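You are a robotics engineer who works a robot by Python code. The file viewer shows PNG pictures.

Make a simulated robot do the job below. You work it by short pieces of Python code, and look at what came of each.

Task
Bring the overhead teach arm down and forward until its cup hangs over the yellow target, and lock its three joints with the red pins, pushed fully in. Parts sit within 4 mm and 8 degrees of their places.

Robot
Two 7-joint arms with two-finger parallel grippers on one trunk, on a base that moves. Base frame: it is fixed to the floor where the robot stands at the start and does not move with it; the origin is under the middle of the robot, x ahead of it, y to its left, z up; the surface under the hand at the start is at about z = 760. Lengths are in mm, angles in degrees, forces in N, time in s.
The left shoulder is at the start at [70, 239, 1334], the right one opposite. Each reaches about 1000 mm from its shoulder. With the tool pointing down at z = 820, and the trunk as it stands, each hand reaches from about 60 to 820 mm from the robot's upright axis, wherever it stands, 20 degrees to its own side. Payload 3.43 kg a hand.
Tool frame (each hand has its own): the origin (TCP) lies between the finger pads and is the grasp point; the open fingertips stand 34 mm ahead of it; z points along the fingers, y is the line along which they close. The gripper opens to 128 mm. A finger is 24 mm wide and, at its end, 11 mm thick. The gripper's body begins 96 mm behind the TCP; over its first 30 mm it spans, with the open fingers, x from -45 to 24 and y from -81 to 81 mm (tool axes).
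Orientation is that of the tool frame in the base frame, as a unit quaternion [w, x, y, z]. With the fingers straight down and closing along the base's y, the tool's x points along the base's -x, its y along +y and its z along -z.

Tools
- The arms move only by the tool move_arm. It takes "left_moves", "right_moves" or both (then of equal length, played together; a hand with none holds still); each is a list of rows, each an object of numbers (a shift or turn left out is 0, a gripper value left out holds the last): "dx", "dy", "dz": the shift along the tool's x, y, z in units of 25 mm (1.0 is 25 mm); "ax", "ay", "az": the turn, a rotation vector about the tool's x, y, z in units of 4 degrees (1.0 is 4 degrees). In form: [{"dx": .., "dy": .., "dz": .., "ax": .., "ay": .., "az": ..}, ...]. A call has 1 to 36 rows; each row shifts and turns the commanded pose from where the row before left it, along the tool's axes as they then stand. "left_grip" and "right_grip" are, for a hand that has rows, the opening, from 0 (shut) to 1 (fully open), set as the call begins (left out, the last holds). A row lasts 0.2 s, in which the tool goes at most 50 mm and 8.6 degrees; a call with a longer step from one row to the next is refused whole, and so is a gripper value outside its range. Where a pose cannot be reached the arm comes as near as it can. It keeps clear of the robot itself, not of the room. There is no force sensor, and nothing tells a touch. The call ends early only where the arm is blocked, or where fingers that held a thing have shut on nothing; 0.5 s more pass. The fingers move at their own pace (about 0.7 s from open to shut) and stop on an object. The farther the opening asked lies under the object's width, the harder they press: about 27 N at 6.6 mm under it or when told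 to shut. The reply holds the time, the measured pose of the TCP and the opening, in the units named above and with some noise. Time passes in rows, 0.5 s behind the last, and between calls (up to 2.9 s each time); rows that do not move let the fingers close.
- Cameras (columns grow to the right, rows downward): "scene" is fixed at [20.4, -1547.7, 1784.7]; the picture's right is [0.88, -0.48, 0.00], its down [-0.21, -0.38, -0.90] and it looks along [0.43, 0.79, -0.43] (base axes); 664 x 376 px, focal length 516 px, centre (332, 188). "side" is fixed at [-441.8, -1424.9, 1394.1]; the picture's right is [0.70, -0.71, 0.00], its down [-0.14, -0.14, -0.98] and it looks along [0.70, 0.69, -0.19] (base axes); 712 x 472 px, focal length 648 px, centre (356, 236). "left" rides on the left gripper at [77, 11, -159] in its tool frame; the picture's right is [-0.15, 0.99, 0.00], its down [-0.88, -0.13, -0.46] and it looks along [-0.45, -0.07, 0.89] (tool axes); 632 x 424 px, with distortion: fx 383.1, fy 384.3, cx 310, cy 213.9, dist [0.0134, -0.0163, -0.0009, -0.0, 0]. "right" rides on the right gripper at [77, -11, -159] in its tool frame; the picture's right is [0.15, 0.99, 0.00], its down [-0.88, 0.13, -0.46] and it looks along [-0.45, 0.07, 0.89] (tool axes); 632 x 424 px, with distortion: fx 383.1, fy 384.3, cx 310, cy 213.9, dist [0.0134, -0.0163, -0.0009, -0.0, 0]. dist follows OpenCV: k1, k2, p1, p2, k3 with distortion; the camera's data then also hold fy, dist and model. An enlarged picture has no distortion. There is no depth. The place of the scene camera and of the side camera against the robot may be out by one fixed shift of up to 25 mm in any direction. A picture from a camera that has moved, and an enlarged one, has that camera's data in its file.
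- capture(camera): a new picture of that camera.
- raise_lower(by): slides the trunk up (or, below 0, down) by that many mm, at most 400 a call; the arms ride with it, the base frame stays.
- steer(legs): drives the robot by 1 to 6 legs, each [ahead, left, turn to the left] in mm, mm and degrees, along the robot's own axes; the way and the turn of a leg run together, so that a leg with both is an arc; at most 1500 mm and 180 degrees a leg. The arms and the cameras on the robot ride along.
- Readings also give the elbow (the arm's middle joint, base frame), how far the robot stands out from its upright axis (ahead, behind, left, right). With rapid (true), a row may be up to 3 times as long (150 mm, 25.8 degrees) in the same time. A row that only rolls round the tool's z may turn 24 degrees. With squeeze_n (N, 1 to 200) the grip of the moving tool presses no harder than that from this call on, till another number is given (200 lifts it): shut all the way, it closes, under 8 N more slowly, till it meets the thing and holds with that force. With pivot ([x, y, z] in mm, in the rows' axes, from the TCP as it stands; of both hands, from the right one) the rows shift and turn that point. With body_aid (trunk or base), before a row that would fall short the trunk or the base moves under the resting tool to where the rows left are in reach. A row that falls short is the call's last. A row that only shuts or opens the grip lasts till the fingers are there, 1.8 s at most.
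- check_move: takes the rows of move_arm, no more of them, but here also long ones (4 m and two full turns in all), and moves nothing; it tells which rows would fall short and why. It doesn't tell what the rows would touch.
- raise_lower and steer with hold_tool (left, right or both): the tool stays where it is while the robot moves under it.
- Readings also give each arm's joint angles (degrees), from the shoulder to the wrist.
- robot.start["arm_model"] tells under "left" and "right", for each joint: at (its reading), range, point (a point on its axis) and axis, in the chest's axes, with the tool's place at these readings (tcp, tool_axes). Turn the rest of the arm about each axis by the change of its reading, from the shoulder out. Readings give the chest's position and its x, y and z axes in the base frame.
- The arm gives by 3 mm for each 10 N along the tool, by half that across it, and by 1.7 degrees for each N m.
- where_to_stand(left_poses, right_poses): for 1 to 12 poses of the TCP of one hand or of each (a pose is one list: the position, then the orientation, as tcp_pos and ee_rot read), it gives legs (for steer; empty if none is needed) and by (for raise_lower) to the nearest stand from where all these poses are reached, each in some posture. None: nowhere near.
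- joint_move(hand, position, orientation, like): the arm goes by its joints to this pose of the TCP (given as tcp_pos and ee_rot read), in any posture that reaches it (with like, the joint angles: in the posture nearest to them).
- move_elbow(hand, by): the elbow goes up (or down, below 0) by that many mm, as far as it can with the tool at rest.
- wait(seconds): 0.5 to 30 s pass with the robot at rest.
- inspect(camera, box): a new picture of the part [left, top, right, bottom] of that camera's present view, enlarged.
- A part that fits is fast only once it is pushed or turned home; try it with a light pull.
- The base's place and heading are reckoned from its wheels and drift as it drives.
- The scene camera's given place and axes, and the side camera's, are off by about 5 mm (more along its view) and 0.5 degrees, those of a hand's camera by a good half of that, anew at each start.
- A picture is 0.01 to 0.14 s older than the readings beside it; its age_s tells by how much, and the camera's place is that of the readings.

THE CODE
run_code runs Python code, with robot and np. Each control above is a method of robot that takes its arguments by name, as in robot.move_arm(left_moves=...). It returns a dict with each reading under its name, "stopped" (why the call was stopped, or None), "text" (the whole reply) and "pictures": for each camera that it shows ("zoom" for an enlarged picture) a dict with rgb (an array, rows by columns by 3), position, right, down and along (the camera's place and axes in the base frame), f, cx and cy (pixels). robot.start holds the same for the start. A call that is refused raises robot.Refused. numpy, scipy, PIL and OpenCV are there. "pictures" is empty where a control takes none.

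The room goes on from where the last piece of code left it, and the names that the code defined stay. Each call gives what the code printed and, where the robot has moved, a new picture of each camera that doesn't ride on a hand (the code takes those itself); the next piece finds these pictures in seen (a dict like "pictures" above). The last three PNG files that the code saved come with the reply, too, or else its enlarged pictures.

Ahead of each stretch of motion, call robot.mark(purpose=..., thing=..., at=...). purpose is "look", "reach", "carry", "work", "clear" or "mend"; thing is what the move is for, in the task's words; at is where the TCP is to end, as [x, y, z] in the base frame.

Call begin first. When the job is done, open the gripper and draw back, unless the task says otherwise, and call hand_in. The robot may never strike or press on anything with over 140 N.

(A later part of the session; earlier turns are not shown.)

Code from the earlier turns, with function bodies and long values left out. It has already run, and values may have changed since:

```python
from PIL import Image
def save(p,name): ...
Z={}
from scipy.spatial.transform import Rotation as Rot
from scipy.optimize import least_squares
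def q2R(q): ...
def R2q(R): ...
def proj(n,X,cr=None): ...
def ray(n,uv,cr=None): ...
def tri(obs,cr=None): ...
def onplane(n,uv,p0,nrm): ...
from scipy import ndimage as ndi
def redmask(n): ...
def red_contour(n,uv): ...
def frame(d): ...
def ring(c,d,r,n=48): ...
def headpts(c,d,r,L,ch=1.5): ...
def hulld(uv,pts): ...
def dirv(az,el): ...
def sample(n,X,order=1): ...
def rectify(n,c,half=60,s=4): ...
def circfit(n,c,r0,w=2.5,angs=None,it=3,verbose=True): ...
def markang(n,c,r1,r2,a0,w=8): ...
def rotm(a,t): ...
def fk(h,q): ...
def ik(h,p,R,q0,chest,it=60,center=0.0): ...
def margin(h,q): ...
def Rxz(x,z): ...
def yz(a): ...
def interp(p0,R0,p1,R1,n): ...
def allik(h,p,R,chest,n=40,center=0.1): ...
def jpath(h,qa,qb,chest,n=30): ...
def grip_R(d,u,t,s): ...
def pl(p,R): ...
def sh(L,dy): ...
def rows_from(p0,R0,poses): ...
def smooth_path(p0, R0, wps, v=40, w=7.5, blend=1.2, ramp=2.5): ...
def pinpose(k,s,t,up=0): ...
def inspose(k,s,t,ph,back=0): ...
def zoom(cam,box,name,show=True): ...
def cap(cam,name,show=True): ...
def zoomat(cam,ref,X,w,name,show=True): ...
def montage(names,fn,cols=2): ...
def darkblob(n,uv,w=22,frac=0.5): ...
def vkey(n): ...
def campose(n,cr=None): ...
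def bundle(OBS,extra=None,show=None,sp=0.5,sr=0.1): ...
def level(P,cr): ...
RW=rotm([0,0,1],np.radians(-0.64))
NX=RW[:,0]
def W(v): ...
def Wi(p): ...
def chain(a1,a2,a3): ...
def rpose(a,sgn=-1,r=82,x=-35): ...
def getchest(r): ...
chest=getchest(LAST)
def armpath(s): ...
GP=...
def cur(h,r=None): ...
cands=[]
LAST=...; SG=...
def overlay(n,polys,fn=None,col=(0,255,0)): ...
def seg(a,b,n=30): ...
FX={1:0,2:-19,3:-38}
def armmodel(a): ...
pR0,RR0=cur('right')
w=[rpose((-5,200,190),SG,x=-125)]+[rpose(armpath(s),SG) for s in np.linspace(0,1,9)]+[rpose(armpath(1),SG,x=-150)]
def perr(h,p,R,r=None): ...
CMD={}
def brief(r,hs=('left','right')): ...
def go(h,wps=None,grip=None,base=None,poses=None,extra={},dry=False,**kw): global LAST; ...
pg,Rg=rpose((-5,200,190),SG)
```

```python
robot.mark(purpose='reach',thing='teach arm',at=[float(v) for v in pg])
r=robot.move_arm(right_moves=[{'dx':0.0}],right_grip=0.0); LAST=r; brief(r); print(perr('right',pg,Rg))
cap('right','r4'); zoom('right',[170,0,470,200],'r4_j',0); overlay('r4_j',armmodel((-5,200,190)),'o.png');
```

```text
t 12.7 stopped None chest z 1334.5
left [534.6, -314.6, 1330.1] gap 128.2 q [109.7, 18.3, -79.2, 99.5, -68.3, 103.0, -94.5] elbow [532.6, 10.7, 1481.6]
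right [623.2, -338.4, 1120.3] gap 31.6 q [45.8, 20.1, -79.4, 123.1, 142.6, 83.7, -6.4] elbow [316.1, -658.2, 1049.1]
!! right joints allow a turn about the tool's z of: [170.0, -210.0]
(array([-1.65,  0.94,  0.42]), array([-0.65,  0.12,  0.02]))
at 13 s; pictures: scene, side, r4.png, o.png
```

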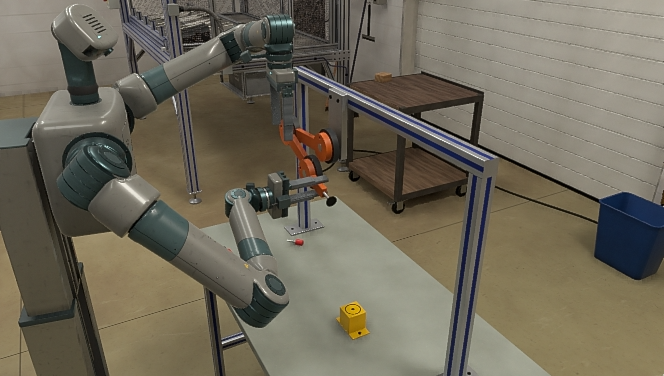

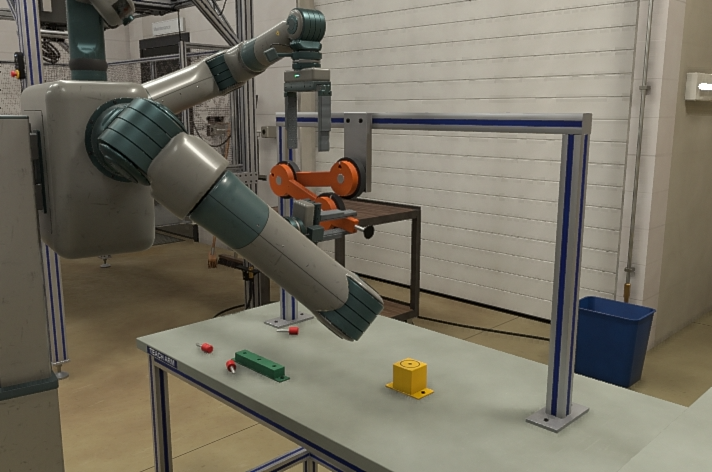

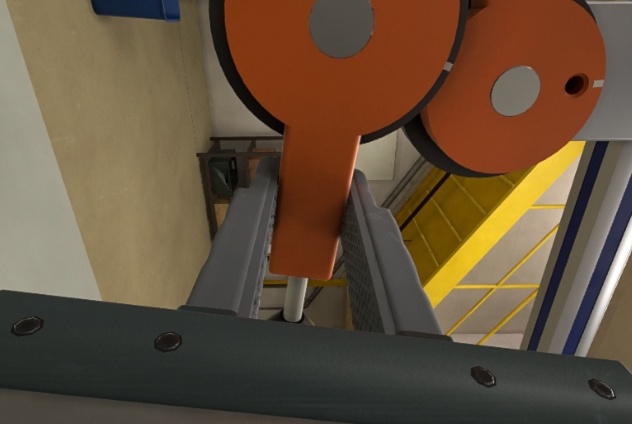

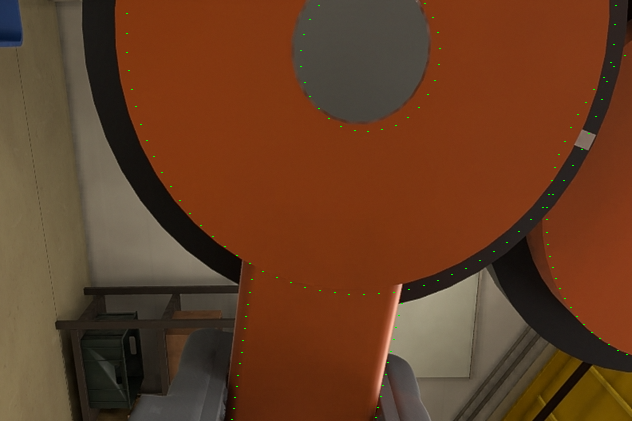

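```python
def ease(n,ramp=0.2):
    t=np.linspace(0,1,1001); v=np.minimum(1,np.minimum(t,1-t)/ramp); v=np.sin(v*np.pi/2)**2; s=np.cumsum(v); s=(s-s[0])/(s[-1]-s[0]); return np.interp(np.arange(1,n+1)/n,t,s)
poses=[rpose(armpath(s),SG) for s in ease(24)]
robot.mark(purpose='work',thing='teach arm',at=[float(v) for v in poses[-1][0]])
go('right',poses=poses,base=(pg,Rg))
cap('right','r5'); cap('left','l2'); cap('side','s2',0); cap('scene','c2',0)
zoom('side',[300,140,480,400],'s2_all')
```

```text
24 rows
t 17.8 stopped None chest z 1335.4
right [620.4, -534.4, 914.6] gap 46.0 q [19.1, 37.0, -59.9, 100.3, 112.5, 44.1, 103.4] elbow [130.8, -744.8, 1001.8]
!! right joints allow a turn about the tool's z of: [140.0, -310.0]
err [-2.14 11.57  4.83] [-3.33 -0.79  0.72]
at 18 s; pictures: scene, side, r5.png, l2.png, s2_all.png
```

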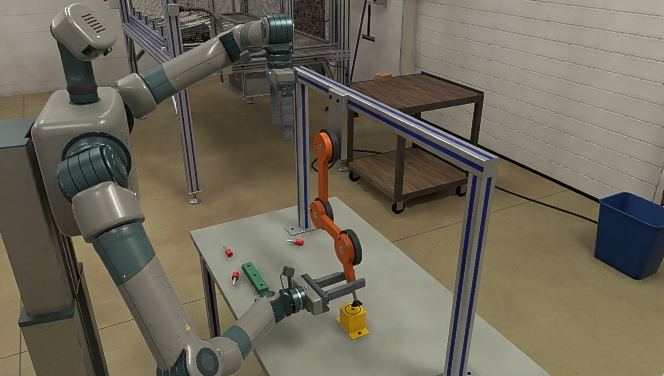

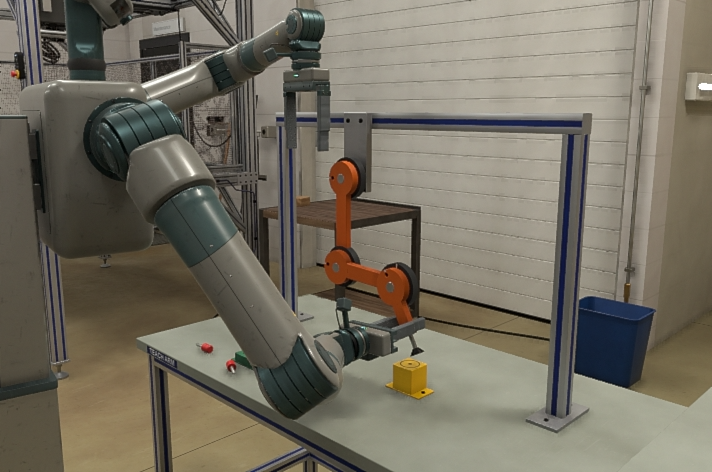

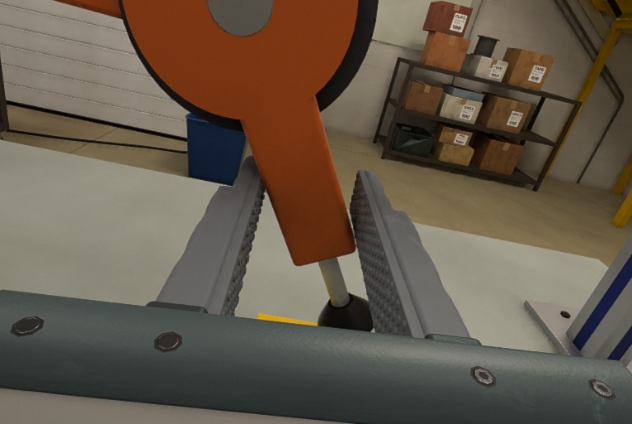

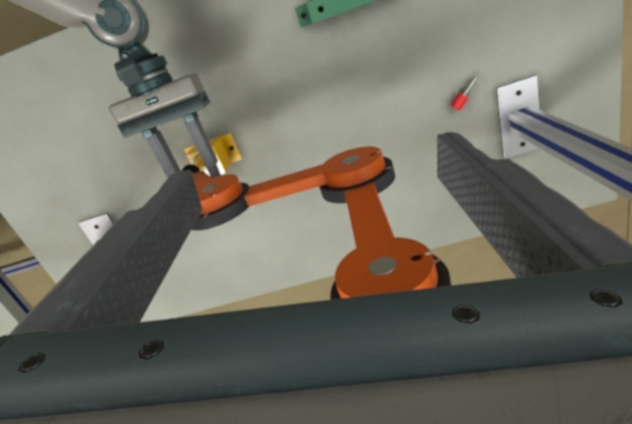

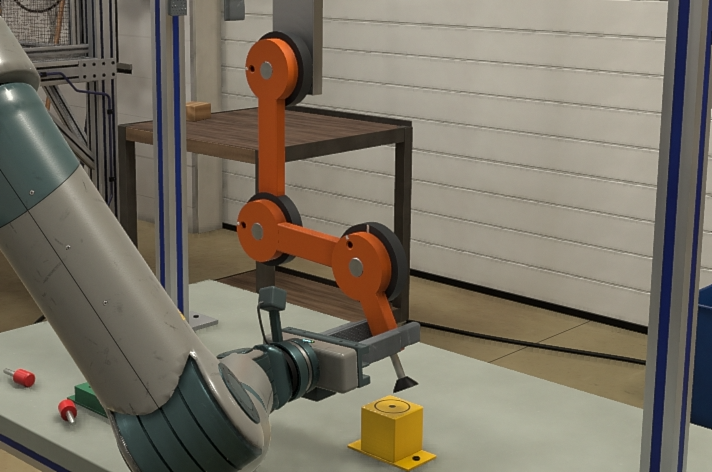

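```python
j2m=Wi(onplane('s2_all',(257,230),W([-19,0,0]),NX)); j3m=Wi(onplane('s2_all',(356,267),W([-38,0,0]),NX)); cm=Wi(onplane('s2_all',(406,387),W([-30,0,0]),NX))
def ang(v): return np.degrees(np.arctan2(v[2],v[1]))
a_now=(ang(j2m),ang(j3m-j2m)%360,ang(cm-j3m)%360); print(j2m,j3m,cm,a_now,np.linalg.norm(j2m[1:]),np.linalg.norm((j3m-j2m)[1:]))
def jz(tag,a,cam='side',ref='s2',w=90,show=True):
    j2,j3,c=chain(*a); out=[]
    for k,j in [(1,np.zeros(3)),(2,j2),(3,j3)]:
        zoomat(cam,ref,W(j+[FX[k]+8,0,0]),w,f'{tag}_{k}',0); out.append(f'{tag}_{k}')
    zoomat(cam,ref,W(c+[-30,0,20]),w*1.3,f'{tag}_4',0)
    if show: montage(out+[f'{tag}_4'],tag+'.png')
jz('s2',a_now)
zoom('left',[300,130,480,300],'l2_j')
```

```text
[ -19.      0.34 -218.11] [ -38.   -200.09 -227.86] [ -30.   -277.3  -366.78] (np.float64(-89.90952417275079), np.float64(182.78473301827097), np.float64(240.93212443593802)) 218.11250314091996 200.66661891028113
at 18 s; pictures: s2.png, l2_j.png
```

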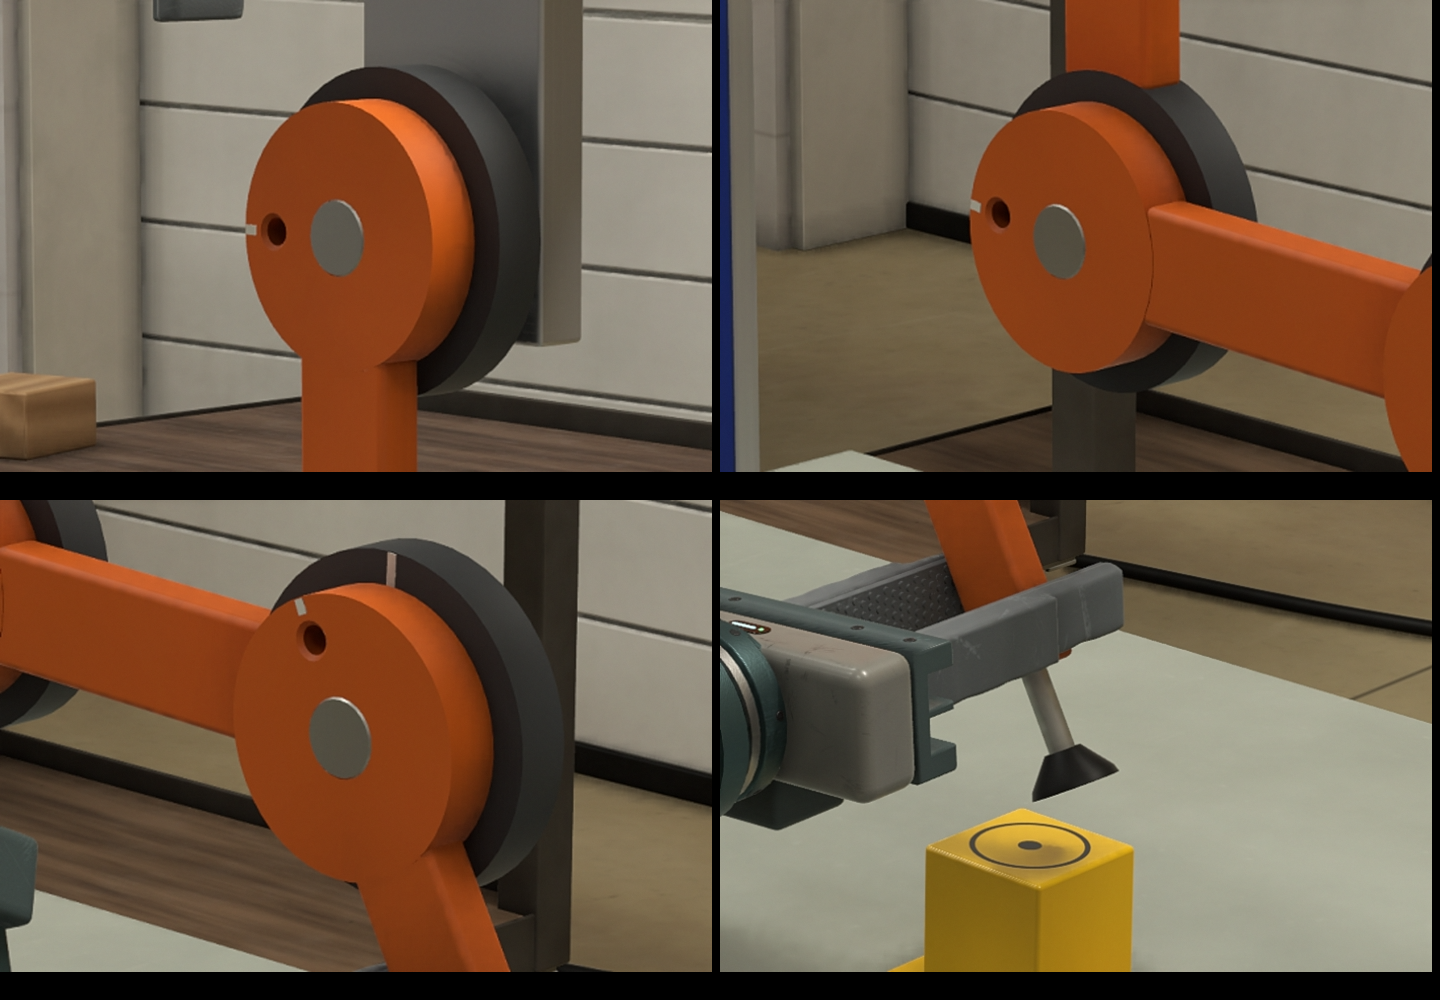

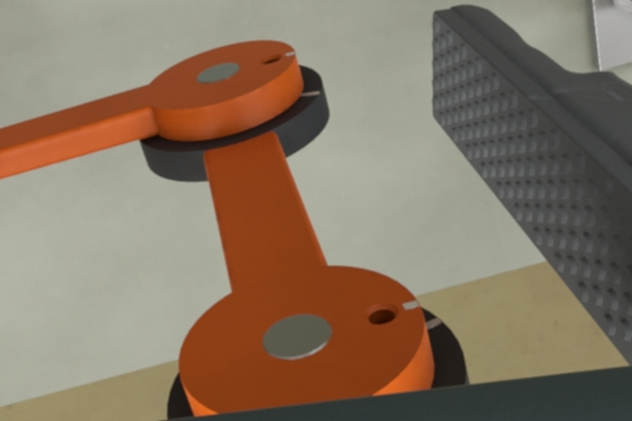

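```python
def measure(tag,a,show=False):
    jz(tag,a,show=show); j2,j3,c=chain(*a); cs=[]
    for k,j in [(1,np.zeros(3)),(2,j2),(3,j3)]:
        cc,_=circW(f'{tag}_{k}',j+[FX[k],0,0],42); cs.append(cc)
    m3=markW(f'{tag}_3',cs[2],38,41,a[2]-175,w=14)
    a=(ang(cs[1]-cs[0]),ang(cs[2]-cs[1])%360,m3+175)
    print('angles',np.round(a,2),'joint errors',np.round([a[0]+105,a[1]-a[0]-290,a[2]-a[1]-85],2),'L',np.linalg.norm((cs[1]-cs[0])[1:]).round(2),np.linalg.norm((cs[2]-cs[1])[1:]).round(2),'cup',(cs[2]+160*yz(a[2]))[1:])
    return a,cs
def circW(n,c,r0,angs=None,ws=(7,3,1.5),verbose=True):
    c=np.array(c,float); angs=np.radians(np.arange(0,360,3.) if angs is None else angs)
    for w in ws:
        rr=r0+np.arange(-w,w,0.05)
        X=np.stack([np.full((len(angs),len(rr)),c[0]),c[1]+np.cos(angs)[:,None]*rr,c[2]+np.sin(angs)[:,None]*rr],-1)
        G=np.linalg.norm(ndi.gaussian_filter1d(sample(n,W(X)),6,axis=1,order=1),axis=-1)
        i=G.argmax(1); g=G.max(1); ok=(g>0.25)&(i>3)&(i<len(rr)-4); p=X[np.arange(len(angs)),i][ok][:,1:]
        gs=np.arange(-w,w+.01,0.25); best=max(((np.abs(np.linalg.norm(p-c[1:]-[a,b],axis=1)-r0)<0.35).sum(),a,b) for a in gs for b in gs)
        s=least_squares(lambda x:np.linalg.norm(p-x[:2],axis=1)-x[2],[c[1]+best[1],c[2]+best[2],r0],loss='cauchy',f_scale=0.1); c[1:]=s.x[:2]
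    if verbose: print(n,'circle',c,round(s.x[2],2),'inl',(abs(s.fun)<0.25).sum(),'/',len(angs))
    return c,s.x[2]
def markW(n,c,r1,r2,a0,w=8):
    an=a0+np.arange(-w,w,0.05); rr=np.linspace(r1,r2,9)
    X=np.stack([np.full((len(an),9),c[0]),c[1]+np.cos(np.radians(an))[:,None]*rr,c[2]+np.sin(np.radians(an))[:,None]*rr],-1)
    b=sample(n,W(X))[...,2].mean(1); b=np.clip(b-(np.median(b)+0.3*(b.max()-np.median(b))),0,None); return float((an*b).sum()/b.sum())
a_now,cs=measure('s2',a_now)
cl,_=circW('l2_j',[0,0,0],42,angs=np.arange(150,390,3.)); print('J1 marks',markW('l2_j',cl,38,41,0),markW('l2_j',cl+[19,0,0],49,51,-15))
cl2,_=circW('l2_j',cs[1],42); print('J2 marks',markW('l2_j',cl2,38,41,8),markW('l2_j',cl2+[19,0,0],47,51,25))
print(Z['r5']['position']); cap('right','r5b',0); print(Z['r5b']['position'])
pm,Rm=cur('right')
robot.mark(purpose='mend',thing='teach arm',at=[float(v) for v in pm])
print(CMD['right'][0],pm)
```

```text
s2_1 circle [0.   0.19 0.07] 41.95 inl 98 / 120
s2_2 circle [ -19.     -0.43 -220.16] 42.04 inl 94 / 120
s2_3 circle [ -38.   -200.27 -228.59] 42.05 inl 102 / 120
angles [-90.16 182.41 241.27] joint errors [ 14.84 -17.43 -26.15] L 220.23 200.02 cup [-277.18 -368.89]
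l2_j circle [ 0.    0.15 -1.9 ] 42.28 inl 54 / 80
J1 marks -0.7373252276374205 -15.068793279621431
l2_j circle [ -19.     -0.9  -225.48] 42.29 inl 60 / 120
J2 marks 6.146268655389284 24.5255179629809
[ 460.8 -519.1  987.4]
[ 460.8 -519.1  987.4]
[ 622.54 -545.97  909.77] [ 620.4 -534.4  914.6]
at 18 s; pictures: 127_zoom.png, 128_zoom.png, 129_zoom.png
```

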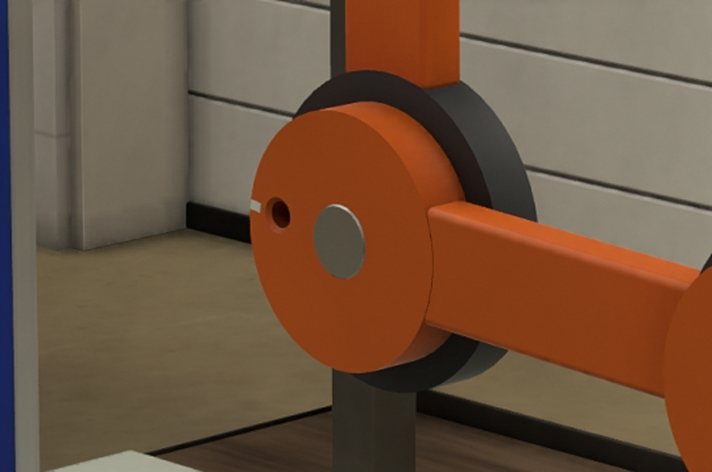

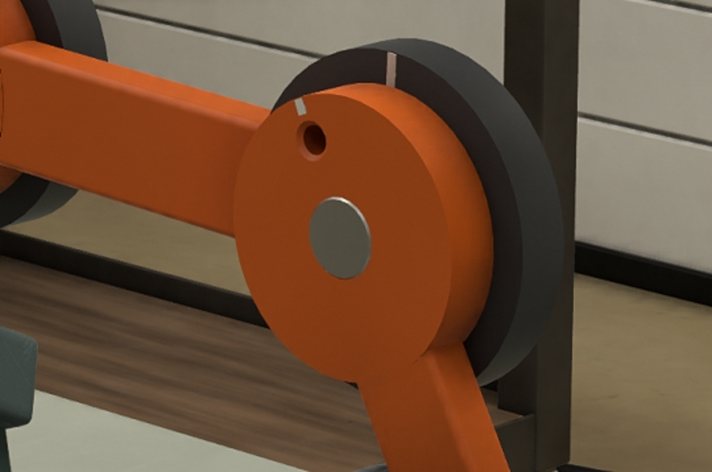

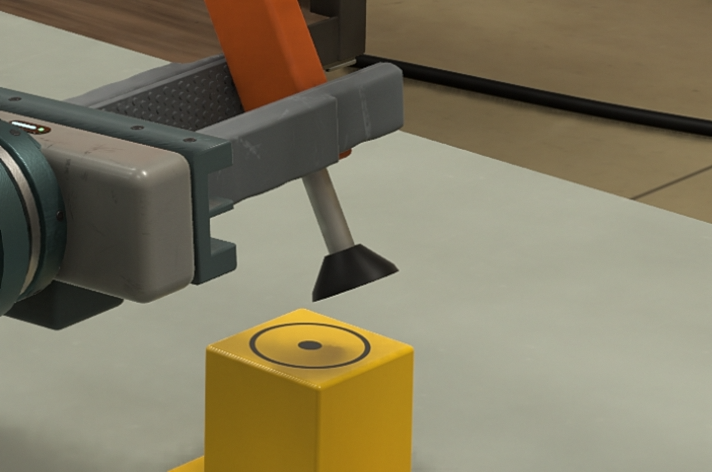

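```python
pc,Rc_=CMD['right']
p1=pc+[0,10,4.3]; R1=rotm(NX,np.radians(-4.0))@Rc_
go('right',poses=interp(pc,Rc_,p1,R1,3),base=(pc,Rc_))
a_now,cs=measure('s3',a_now,show=True)
```

```text
3 rows
t 18.8 stopped None chest z 1335.6
right [621.3, -535.1, 915.9] gap 45.1 q [19.4, 36.9, -60.2, 101.3, 114.9, 45.1, 99.2] elbow [130.7, -742.3, 999.0]
!! right joints allow a turn about the tool's z of: [150.0, -310.0]
err [-1.24  0.87  1.83] [-1.03 -0.1  -0.  ]
s3_1 circle [0.   0.19 0.07] 41.95 inl 97 / 120
s3_2 circle [ -19.     -0.67 -220.16] 42.03 inl 97 / 120
s3_3 circle [ -38.   -200.57 -228.54] 42.05 inl 100 / 120
angles [-90.22 182.4  241.13] joint errors [ 14.78 -17.38 -26.27] L 220.23 200.08 cup [-277.83 -368.64]
at 19 s; pictures: scene, side, s3.png
```

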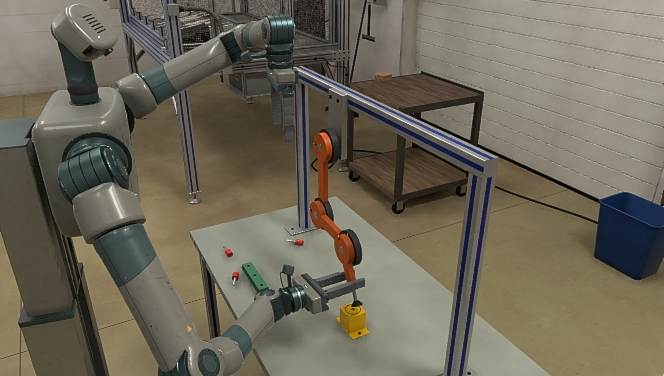

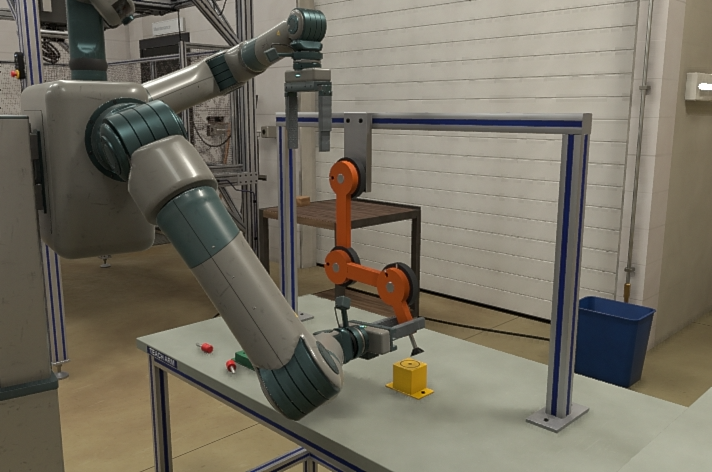

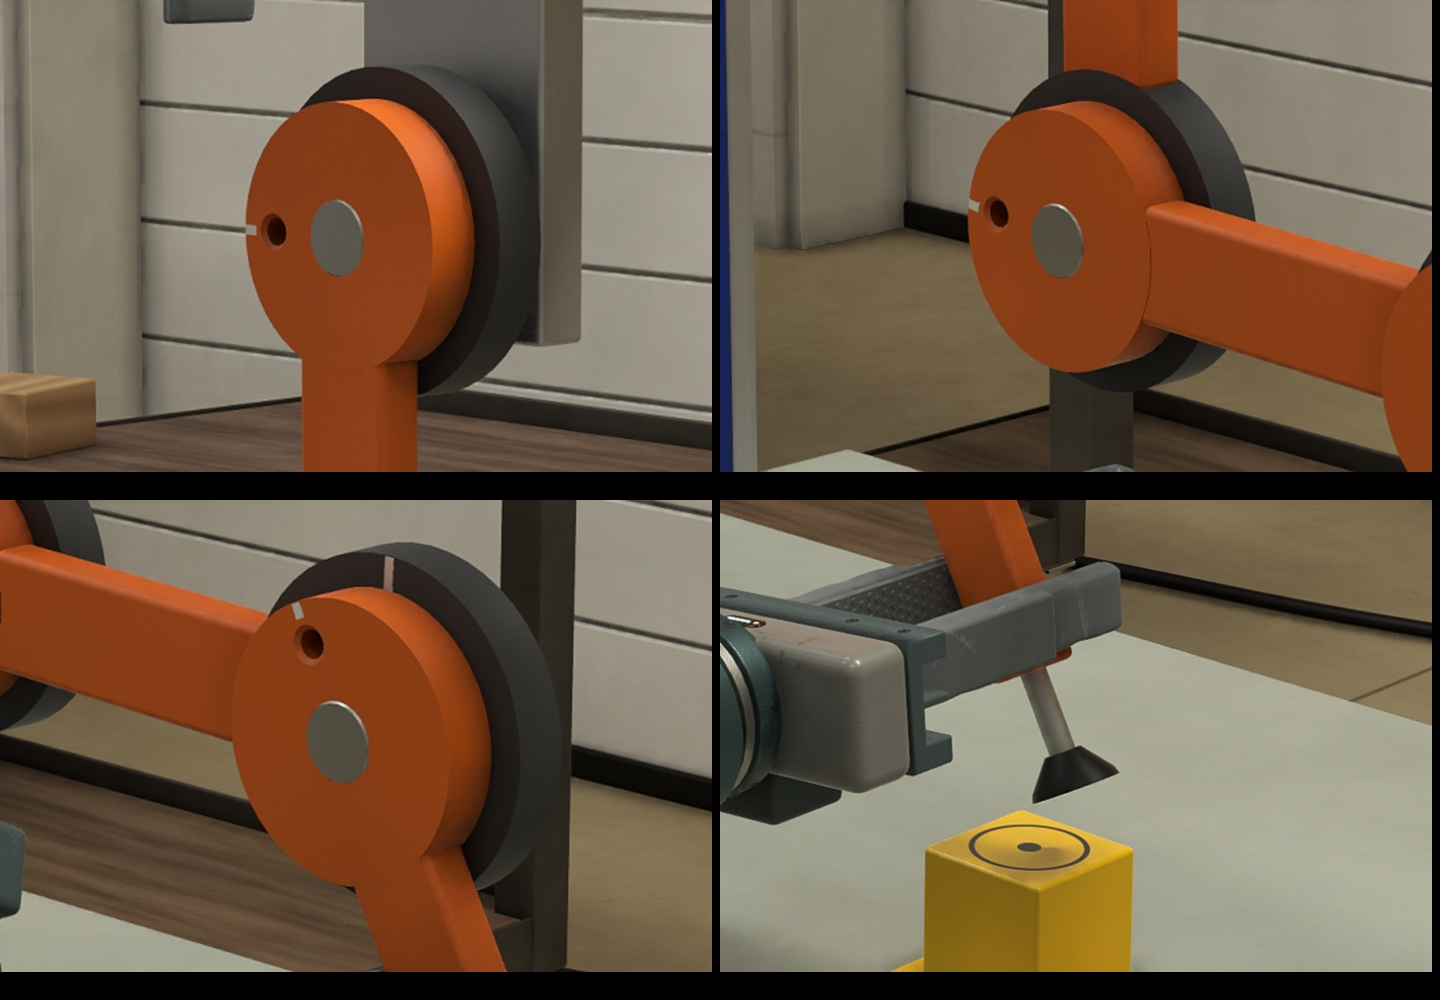

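```python
pm,Rm=cur('right'); g=LAST['right_finger_gap']/2
tipo=[pm+Rm@np.array(v) for v in [(12,g+11,34),(-12,g+11,34),(12,g,34)]]
print('tip px',proj('s3_4',tipo)+[720,500],Wi(pm),Wi(CMD['right'][0]))
ROLL=15.0
def dpose(a,x=-57,lead=(0,0,0)):
    j2,j3,c=chain(*a); return W(j3+[x,0.2+lead[0],lead[1]]), RW@Rxz(-yz(a[2]+ROLL+lead[2]),[1,0,0])
pd,Rd=dpose(a_now); pc,Rc_=CMD['right']
BIAS=np.array([-1.2,0.8,0.8])   # measured minus commanded, unloaded
robot.mark(purpose='reach',thing='teach arm',at=[float(v) for v in pd])
go('right',[(pc+NX*-25+[0,8,5],Rc_,12),(pd-BIAS+NX*-3+[0,-8,-30],Rd,22),(pd-BIAS,Rd,15)],grip=112,base=CMD['right'],ramp=2)
cap('right','r6'); zoomat('scene','c2',pd+NX*30,85,'c6'); zoomat('side','s2',pd+NX*30,110,'s6')
```

```text
tip px [[1127.61  567.75]
 [1130.83  631.14]
 [1104.38  563.67]] [ -36.36 -245.32 -305.8 ] [ -35.11 -246.18 -307.63]
9 rows
t 21.1 stopped None chest z 1334.8
right [601.4, -490.9, 994.8] gap 111.9 q [23.3, 37.4, -63.7, 116.5, 128.3, 55.5, 73.7] elbow [149.1, -749.6, 1009.4]
!! right joints allow a turn about the tool's z of: [160.0, -290.0]
err [-0.96 -0.07  2.27] [ 0.07  0.08 -0.02]
at 21 s; pictures: scene, side, r6.png, c6.png, s6.png
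```

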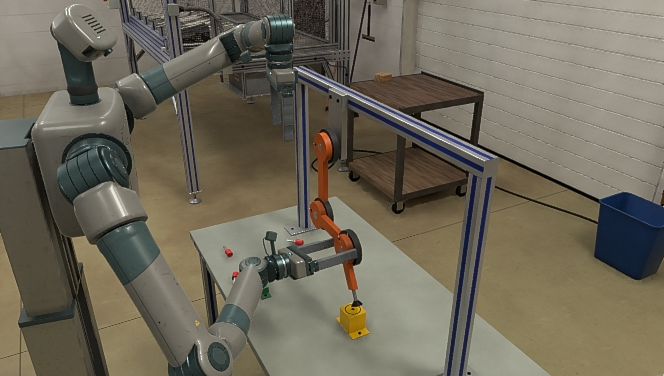

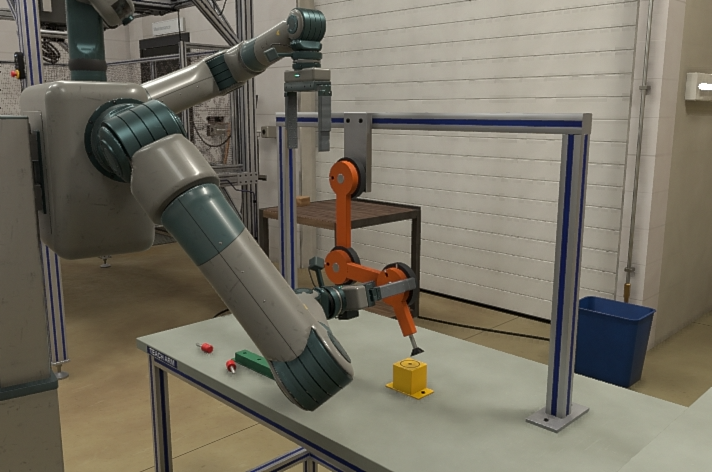

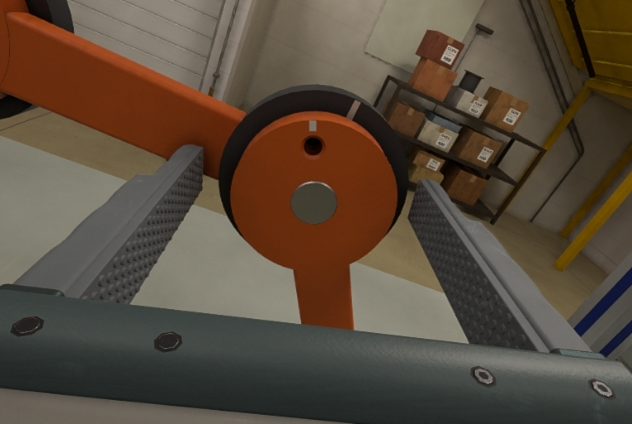

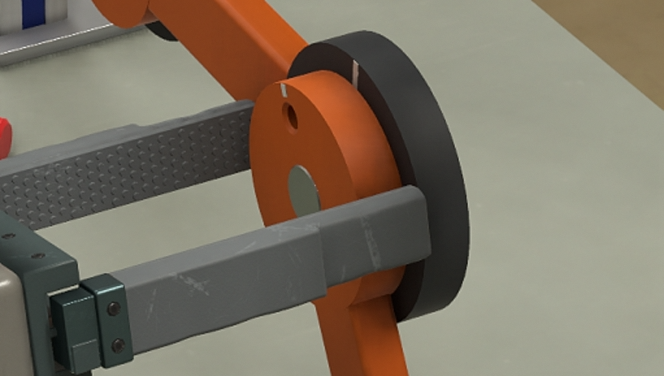

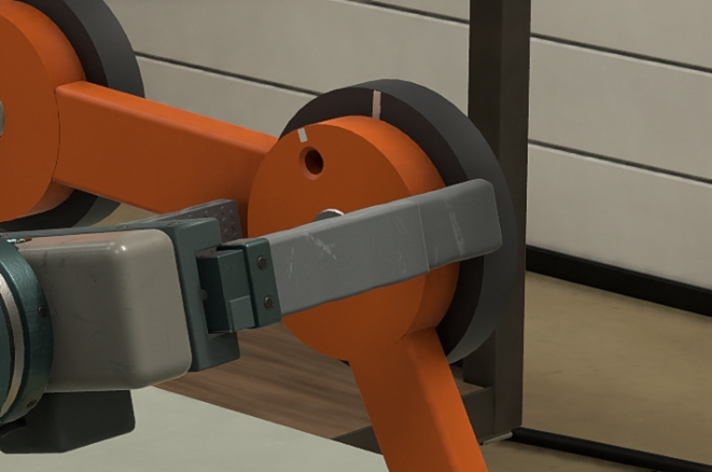

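```python
tip=Wi(tri({'c6':(431,255),'s6':(502,246)})); print('fingertip in W',tip); assert -30<tip[0]<-20.5
r=robot.move_arm(right_moves=[{'dx':0.0}],right_grip=0.0); LAST=r; brief(r,('right',)); print(perr('right',*CMD['right']))
assert 80<r['right_finger_gap']<87
AT=np.array([-105,185,270.]); a0=np.array(a_now)
poses=[]
for s in ease(12,0.25):
    l=min(1,s*3); p,R=dpose(a0+(AT-a0)*s,lead=(-6*l,-2.5*l,0.3*l)); poses.append((p-BIAS,R))
robot.mark(purpose='work',thing='teach arm',at=[float(v) for v in dpose(AT)[0]])
go('right',poses=poses,base=CMD['right'])
print('vs goal',perr('right',*dpose(AT)))
a_now,cs=measure('s7',AT,show=True); cap('right','r7'); zoom('left',[270,130,480,300],'l7_j');
```

```text
fingertip in W [ -24.35 -264.9  -219.95]
t 22.2 stopped None chest z 1334.0
right [601.7, -492.3, 994.1] gap 83.1 q [23.3, 37.4, -63.6, 116.4, 128.3, 55.7, 73.8] elbow [149.1, -749.6, 1009.4]
!! right joints allow a turn about the tool's z of: [160.0, -290.0]
(array([-0.66, -1.47,  1.57]), array([-0.01,  0.05, -0.26]))
12 rows
t 24.9 stopped None chest z 1333.8
right [600.7, -539.0, 991.4] gap 83.1 q [17.2, 41.0, -53.7, 115.5, 127.8, 46.0, 103.9] elbow [109.3, -766.3, 1014.4]
!! right joints allow a turn about the tool's z of: [120.0, -320.0]
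err [-0.98 13.33  2.93] [-0.84 -0.19  0.29]
vs goal (array([ 0.16,  6.53, -0.37]), array([-0.54, -0.2 ,  0.29]))
s7_1 circle [0.   0.19 0.08] 41.95 inl 97 / 120
s7_2 circle [ -19.    -63.66 -209.35] 41.88 inl 38 / 120
s7_3 circle [ -38.   -260.39 -224.69] 41.41 inl 53 / 120
angles [-106.96  184.46  259.13] joint errors [ -1.96   1.41 -10.33] L 218.95 197.33 cup [-290.56 -381.82]
at 25 s; pictures: scene, side, s7.png, r7.png, l7_j.png
```

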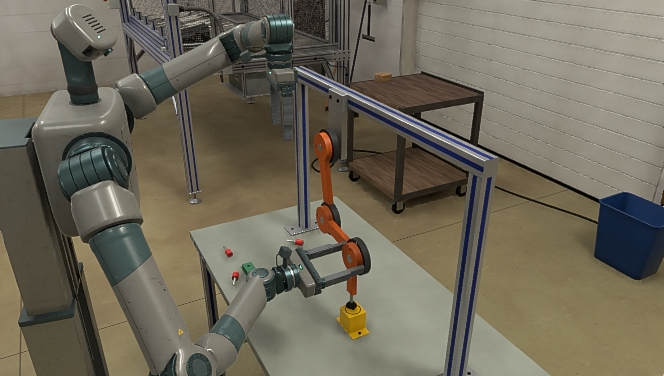

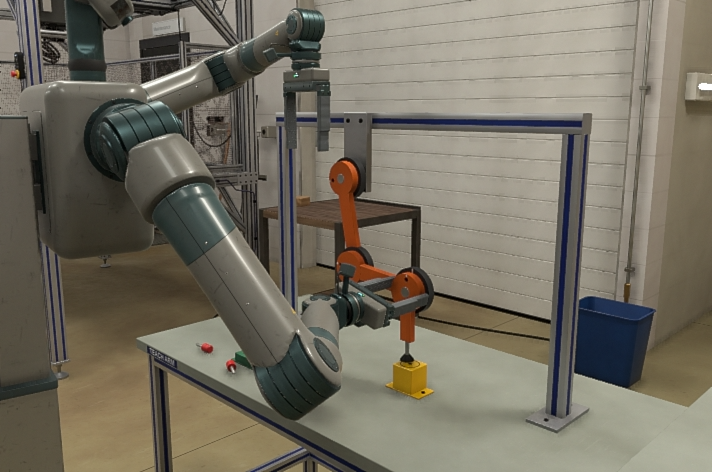

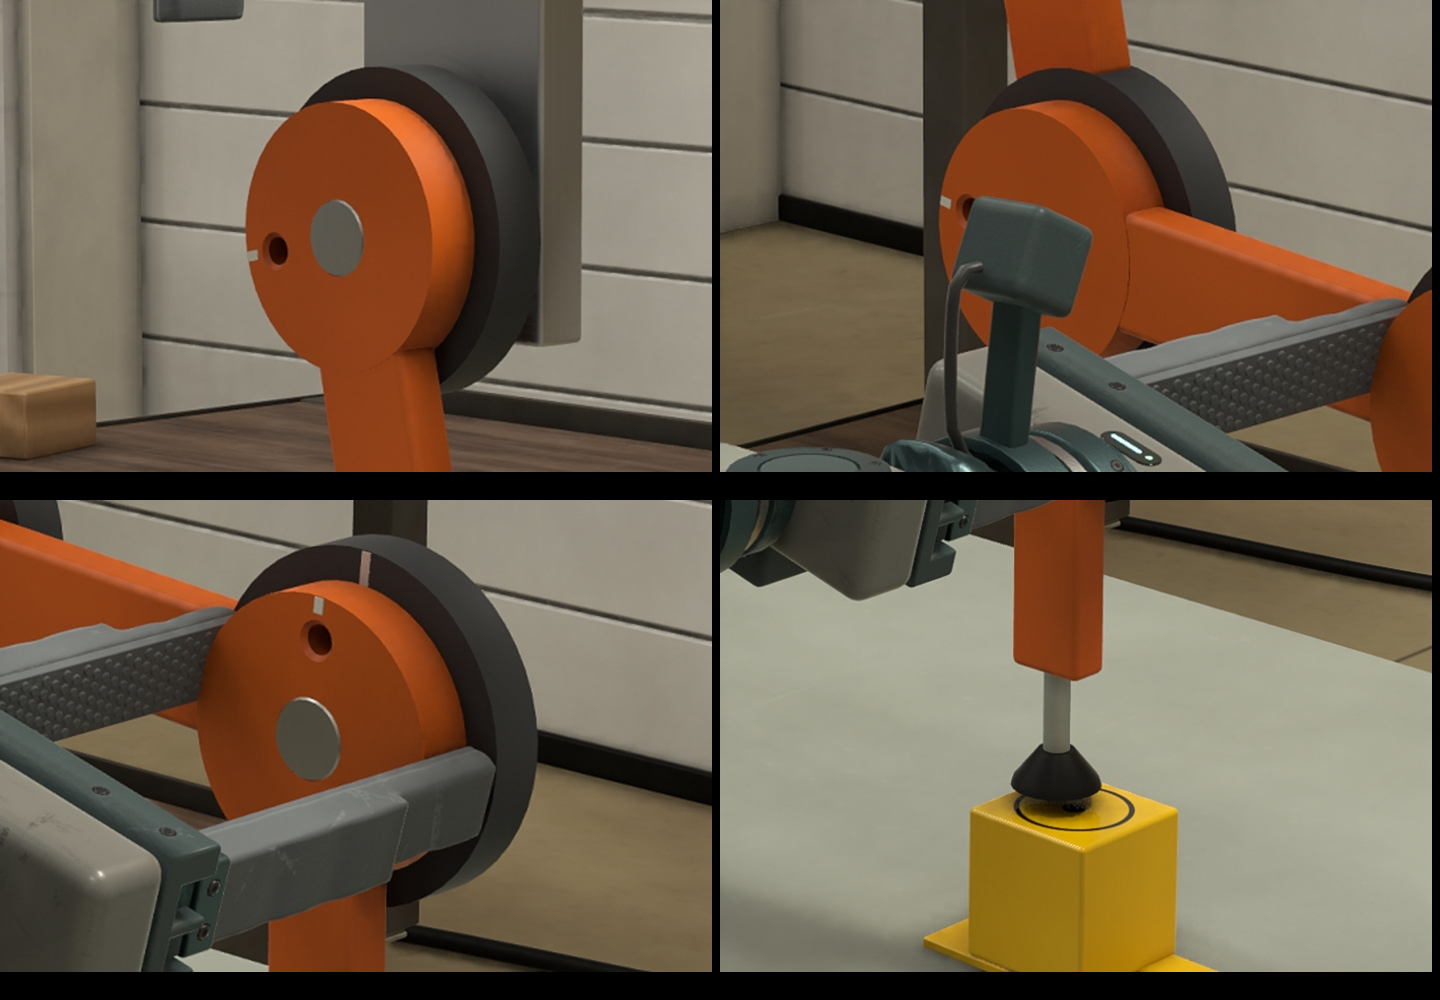

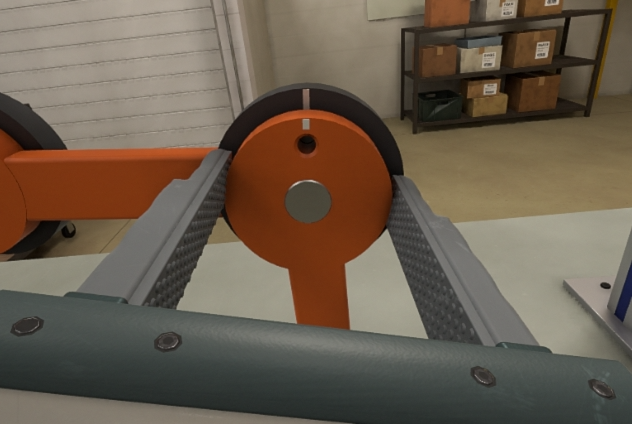

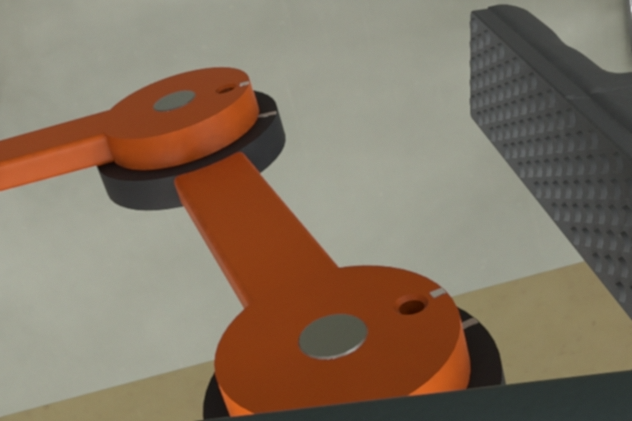

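```python
circW.__defaults__=(None,(3,1.5),True)
print(Wi(onplane('s7_3',(308,239),W([-38.5,0,0]),NX)))
a_now,cs=measure('s7',(-103.1,184.8,269.5),show=False)
print('J3 marks side',markW('s7_3',cs[2],38,41,95),markW('s7_3',cs[2]+[19,0,0],45,50,95),'J1 mark',markW('s7_1',cs[0],38,41,-14),'J2 mark',markW('s7_2',cs[1],38,41,10))
zoom('right',[250,75,365,165],'r7_h');
```

```text
[ -38.5  -245.7  -231.13]
s7_1 circle [0.   0.2  0.09] 41.94 inl 96 / 120
s7_2 circle [ -19.    -45.94 -215.03] 42.0 inl 72 / 120
s7_3 circle [ -38.   -245.25 -231.35] 42.04 inl 68 / 120
angles [-102.1   184.68  269.31] joint errors [ 2.9  -3.22 -0.37] L 220.01 199.97 cup [-247.16 -391.34]
J3 marks side 94.31311662822472 94.44223344201276 J1 mark -12.20932078814605 J2 mark 9.22669939534629
at 25 s; pictures: r7_h.png
```

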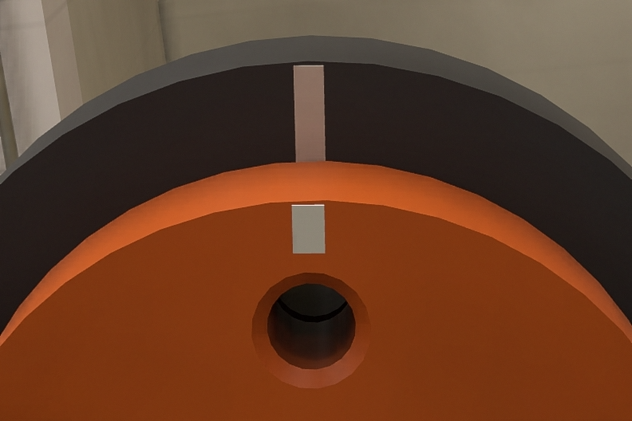

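```python
pc,Rc_=CMD['right']
p1=pc+RW@[0,-10.7,1.5]; R1=rotm(NX,np.radians(0.6))@Rc_
go('right',[(p1,R1,4)],base=(pc,Rc_),ramp=1.5)
a_now,cs=measure('s8',AT,show=True)
print('J3 marks side',markW('s8_3',cs[2],38,41,95),markW('s8_3',cs[2]+[19,0,0],45,50,95),'J1 mark',markW('s8_1',cs[0],38,41,-14),'J2 mark',markW('s8_2',cs[1],38,41,10))
zoom('right',[250,75,365,165],'r8_h'); zoom('left',[270,130,480,300],'l8_j');
```

```text
5 rows
t 26.3 stopped None chest z 1333.9
right [601.6, -550.7, 993.7] gap 83.1 q [17.0, 42.1, -52.9, 115.5, 128.3, 45.1, 105.0] elbow [108.9, -773.3, 1018.1]
!! right joints allow a turn about the tool's z of: [120.0, -320.0]
err [ 0.04 12.33  3.73] [-0.79  0.05  0.32]
s8_1 circle [0.   0.19 0.07] 41.95 inl 96 / 120
s8_2 circle [ -19.    -55.61 -212.75] 42.02 inl 73 / 120
s8_3 circle [ -38.   -255.1  -229.66] 42.05 inl 60 / 120
angles [-104.69  184.84  269.93] joint errors [ 0.31 -0.47  0.08] L 220.02 200.2 cup [-255.3  -389.66]
J3 marks side 94.92860304480202 94.69447354346006 J1 mark -14.778602635763074 J2 mark 9.85128070564077
at 26 s; pictures: scene, side, s8.png, r8_h.png, l8_j.png
```

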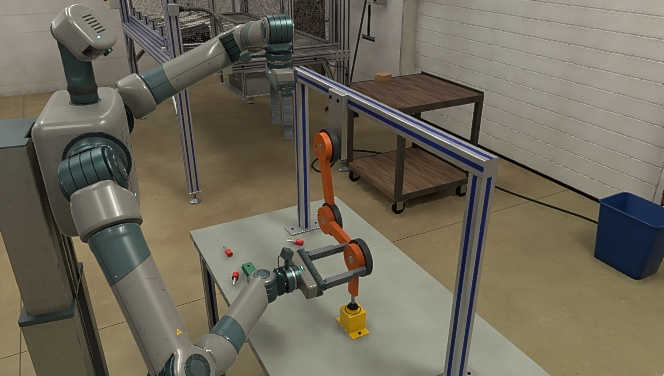

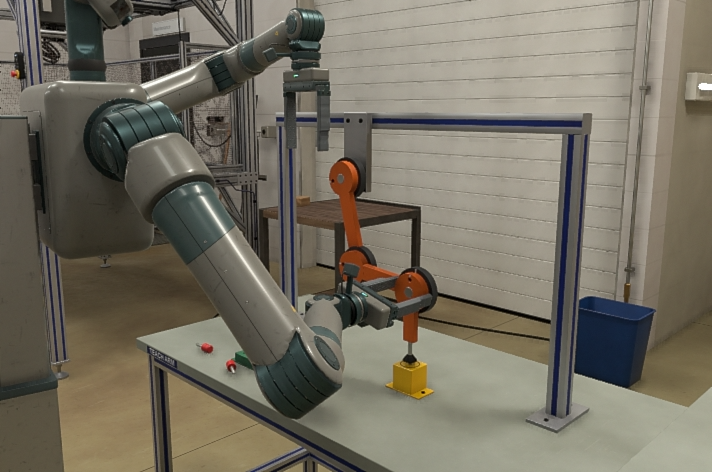

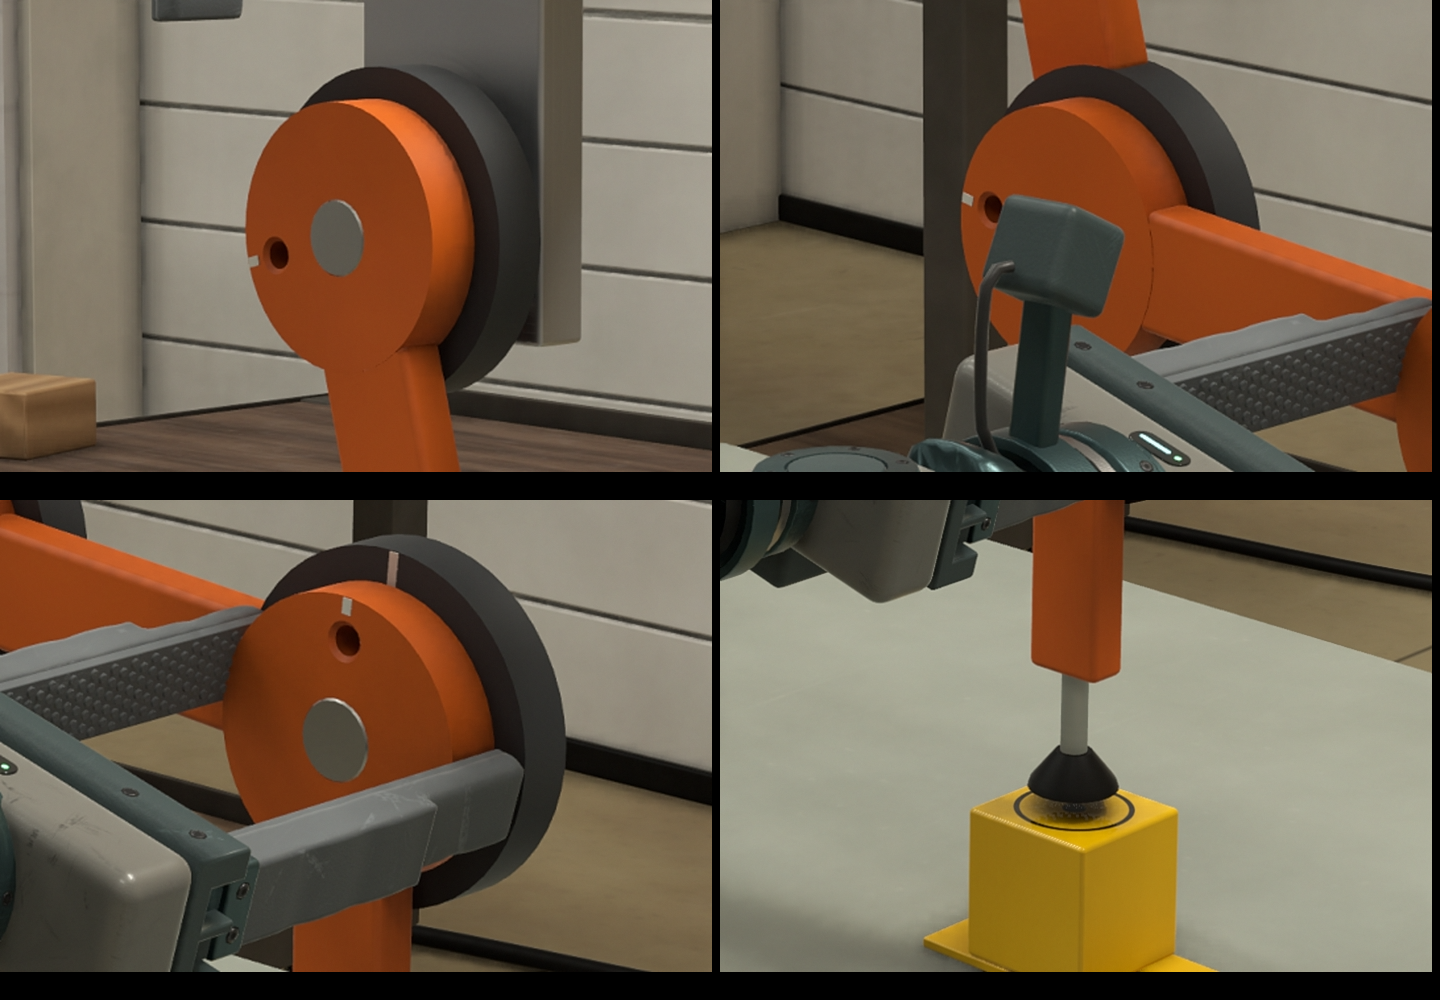

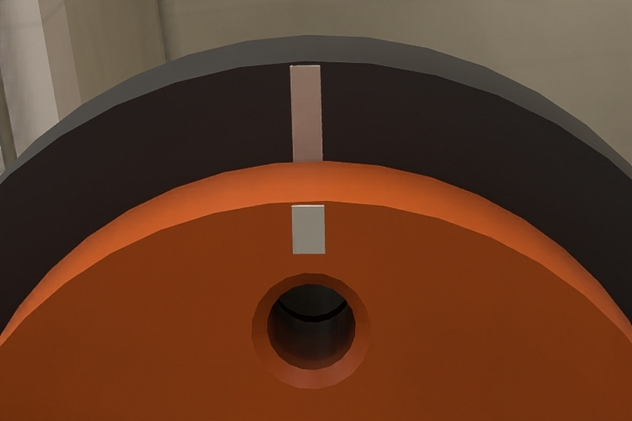

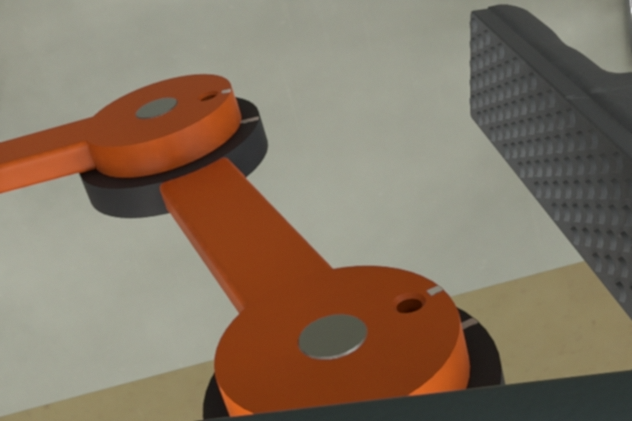

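```python
pc,Rc_=CMD['right']
ppark=np.array([470,-600,965.]); Rpark=rotm([0,0,1],np.radians(22))@rotm([0,1,0],np.radians(-10))@Rxz(-yz(280),[1,0,0])
robot.mark(purpose='clear',thing='teach arm',at=ppark.tolist())
go('right',[(pc+[0,14,1],Rc_,7),(pc+[-40,14,1],Rc_,22),(ppark,Rpark,32)],grip=128,base=(pc,Rc_),ramp=2)
a_now,cs=measure('s9',AT,show=False); cap('right','r9');
```

```text
10 rows
t 29.3 stopped None chest z 1334.3
right [468.8, -597.8, 968.4] gap 127.6 q [5.8, 61.0, -56.4, 110.6, 66.9, 41.0, 165.2] elbow [16.7, -851.0, 1107.1]
!! right joints allow a turn about the tool's z of: [10.0, -360.0]
err [-1.2  2.2  3.4] [ 0.07  0.12 -0.1 ]
s9_1 circle [0.   0.18 0.07] 41.96 inl 95 / 120
s9_2 circle [ -19.    -55.86 -212.71] 42.05 inl 93 / 120
s9_3 circle [ -38.   -255.32 -229.64] 42.06 inl 93 / 120
angles [-104.76  184.85  269.97] joint errors [ 0.24 -0.39  0.12] L 220.04 200.17 cup [-255.41 -389.64]
at 29 s; pictures: scene, side, r9.png
```

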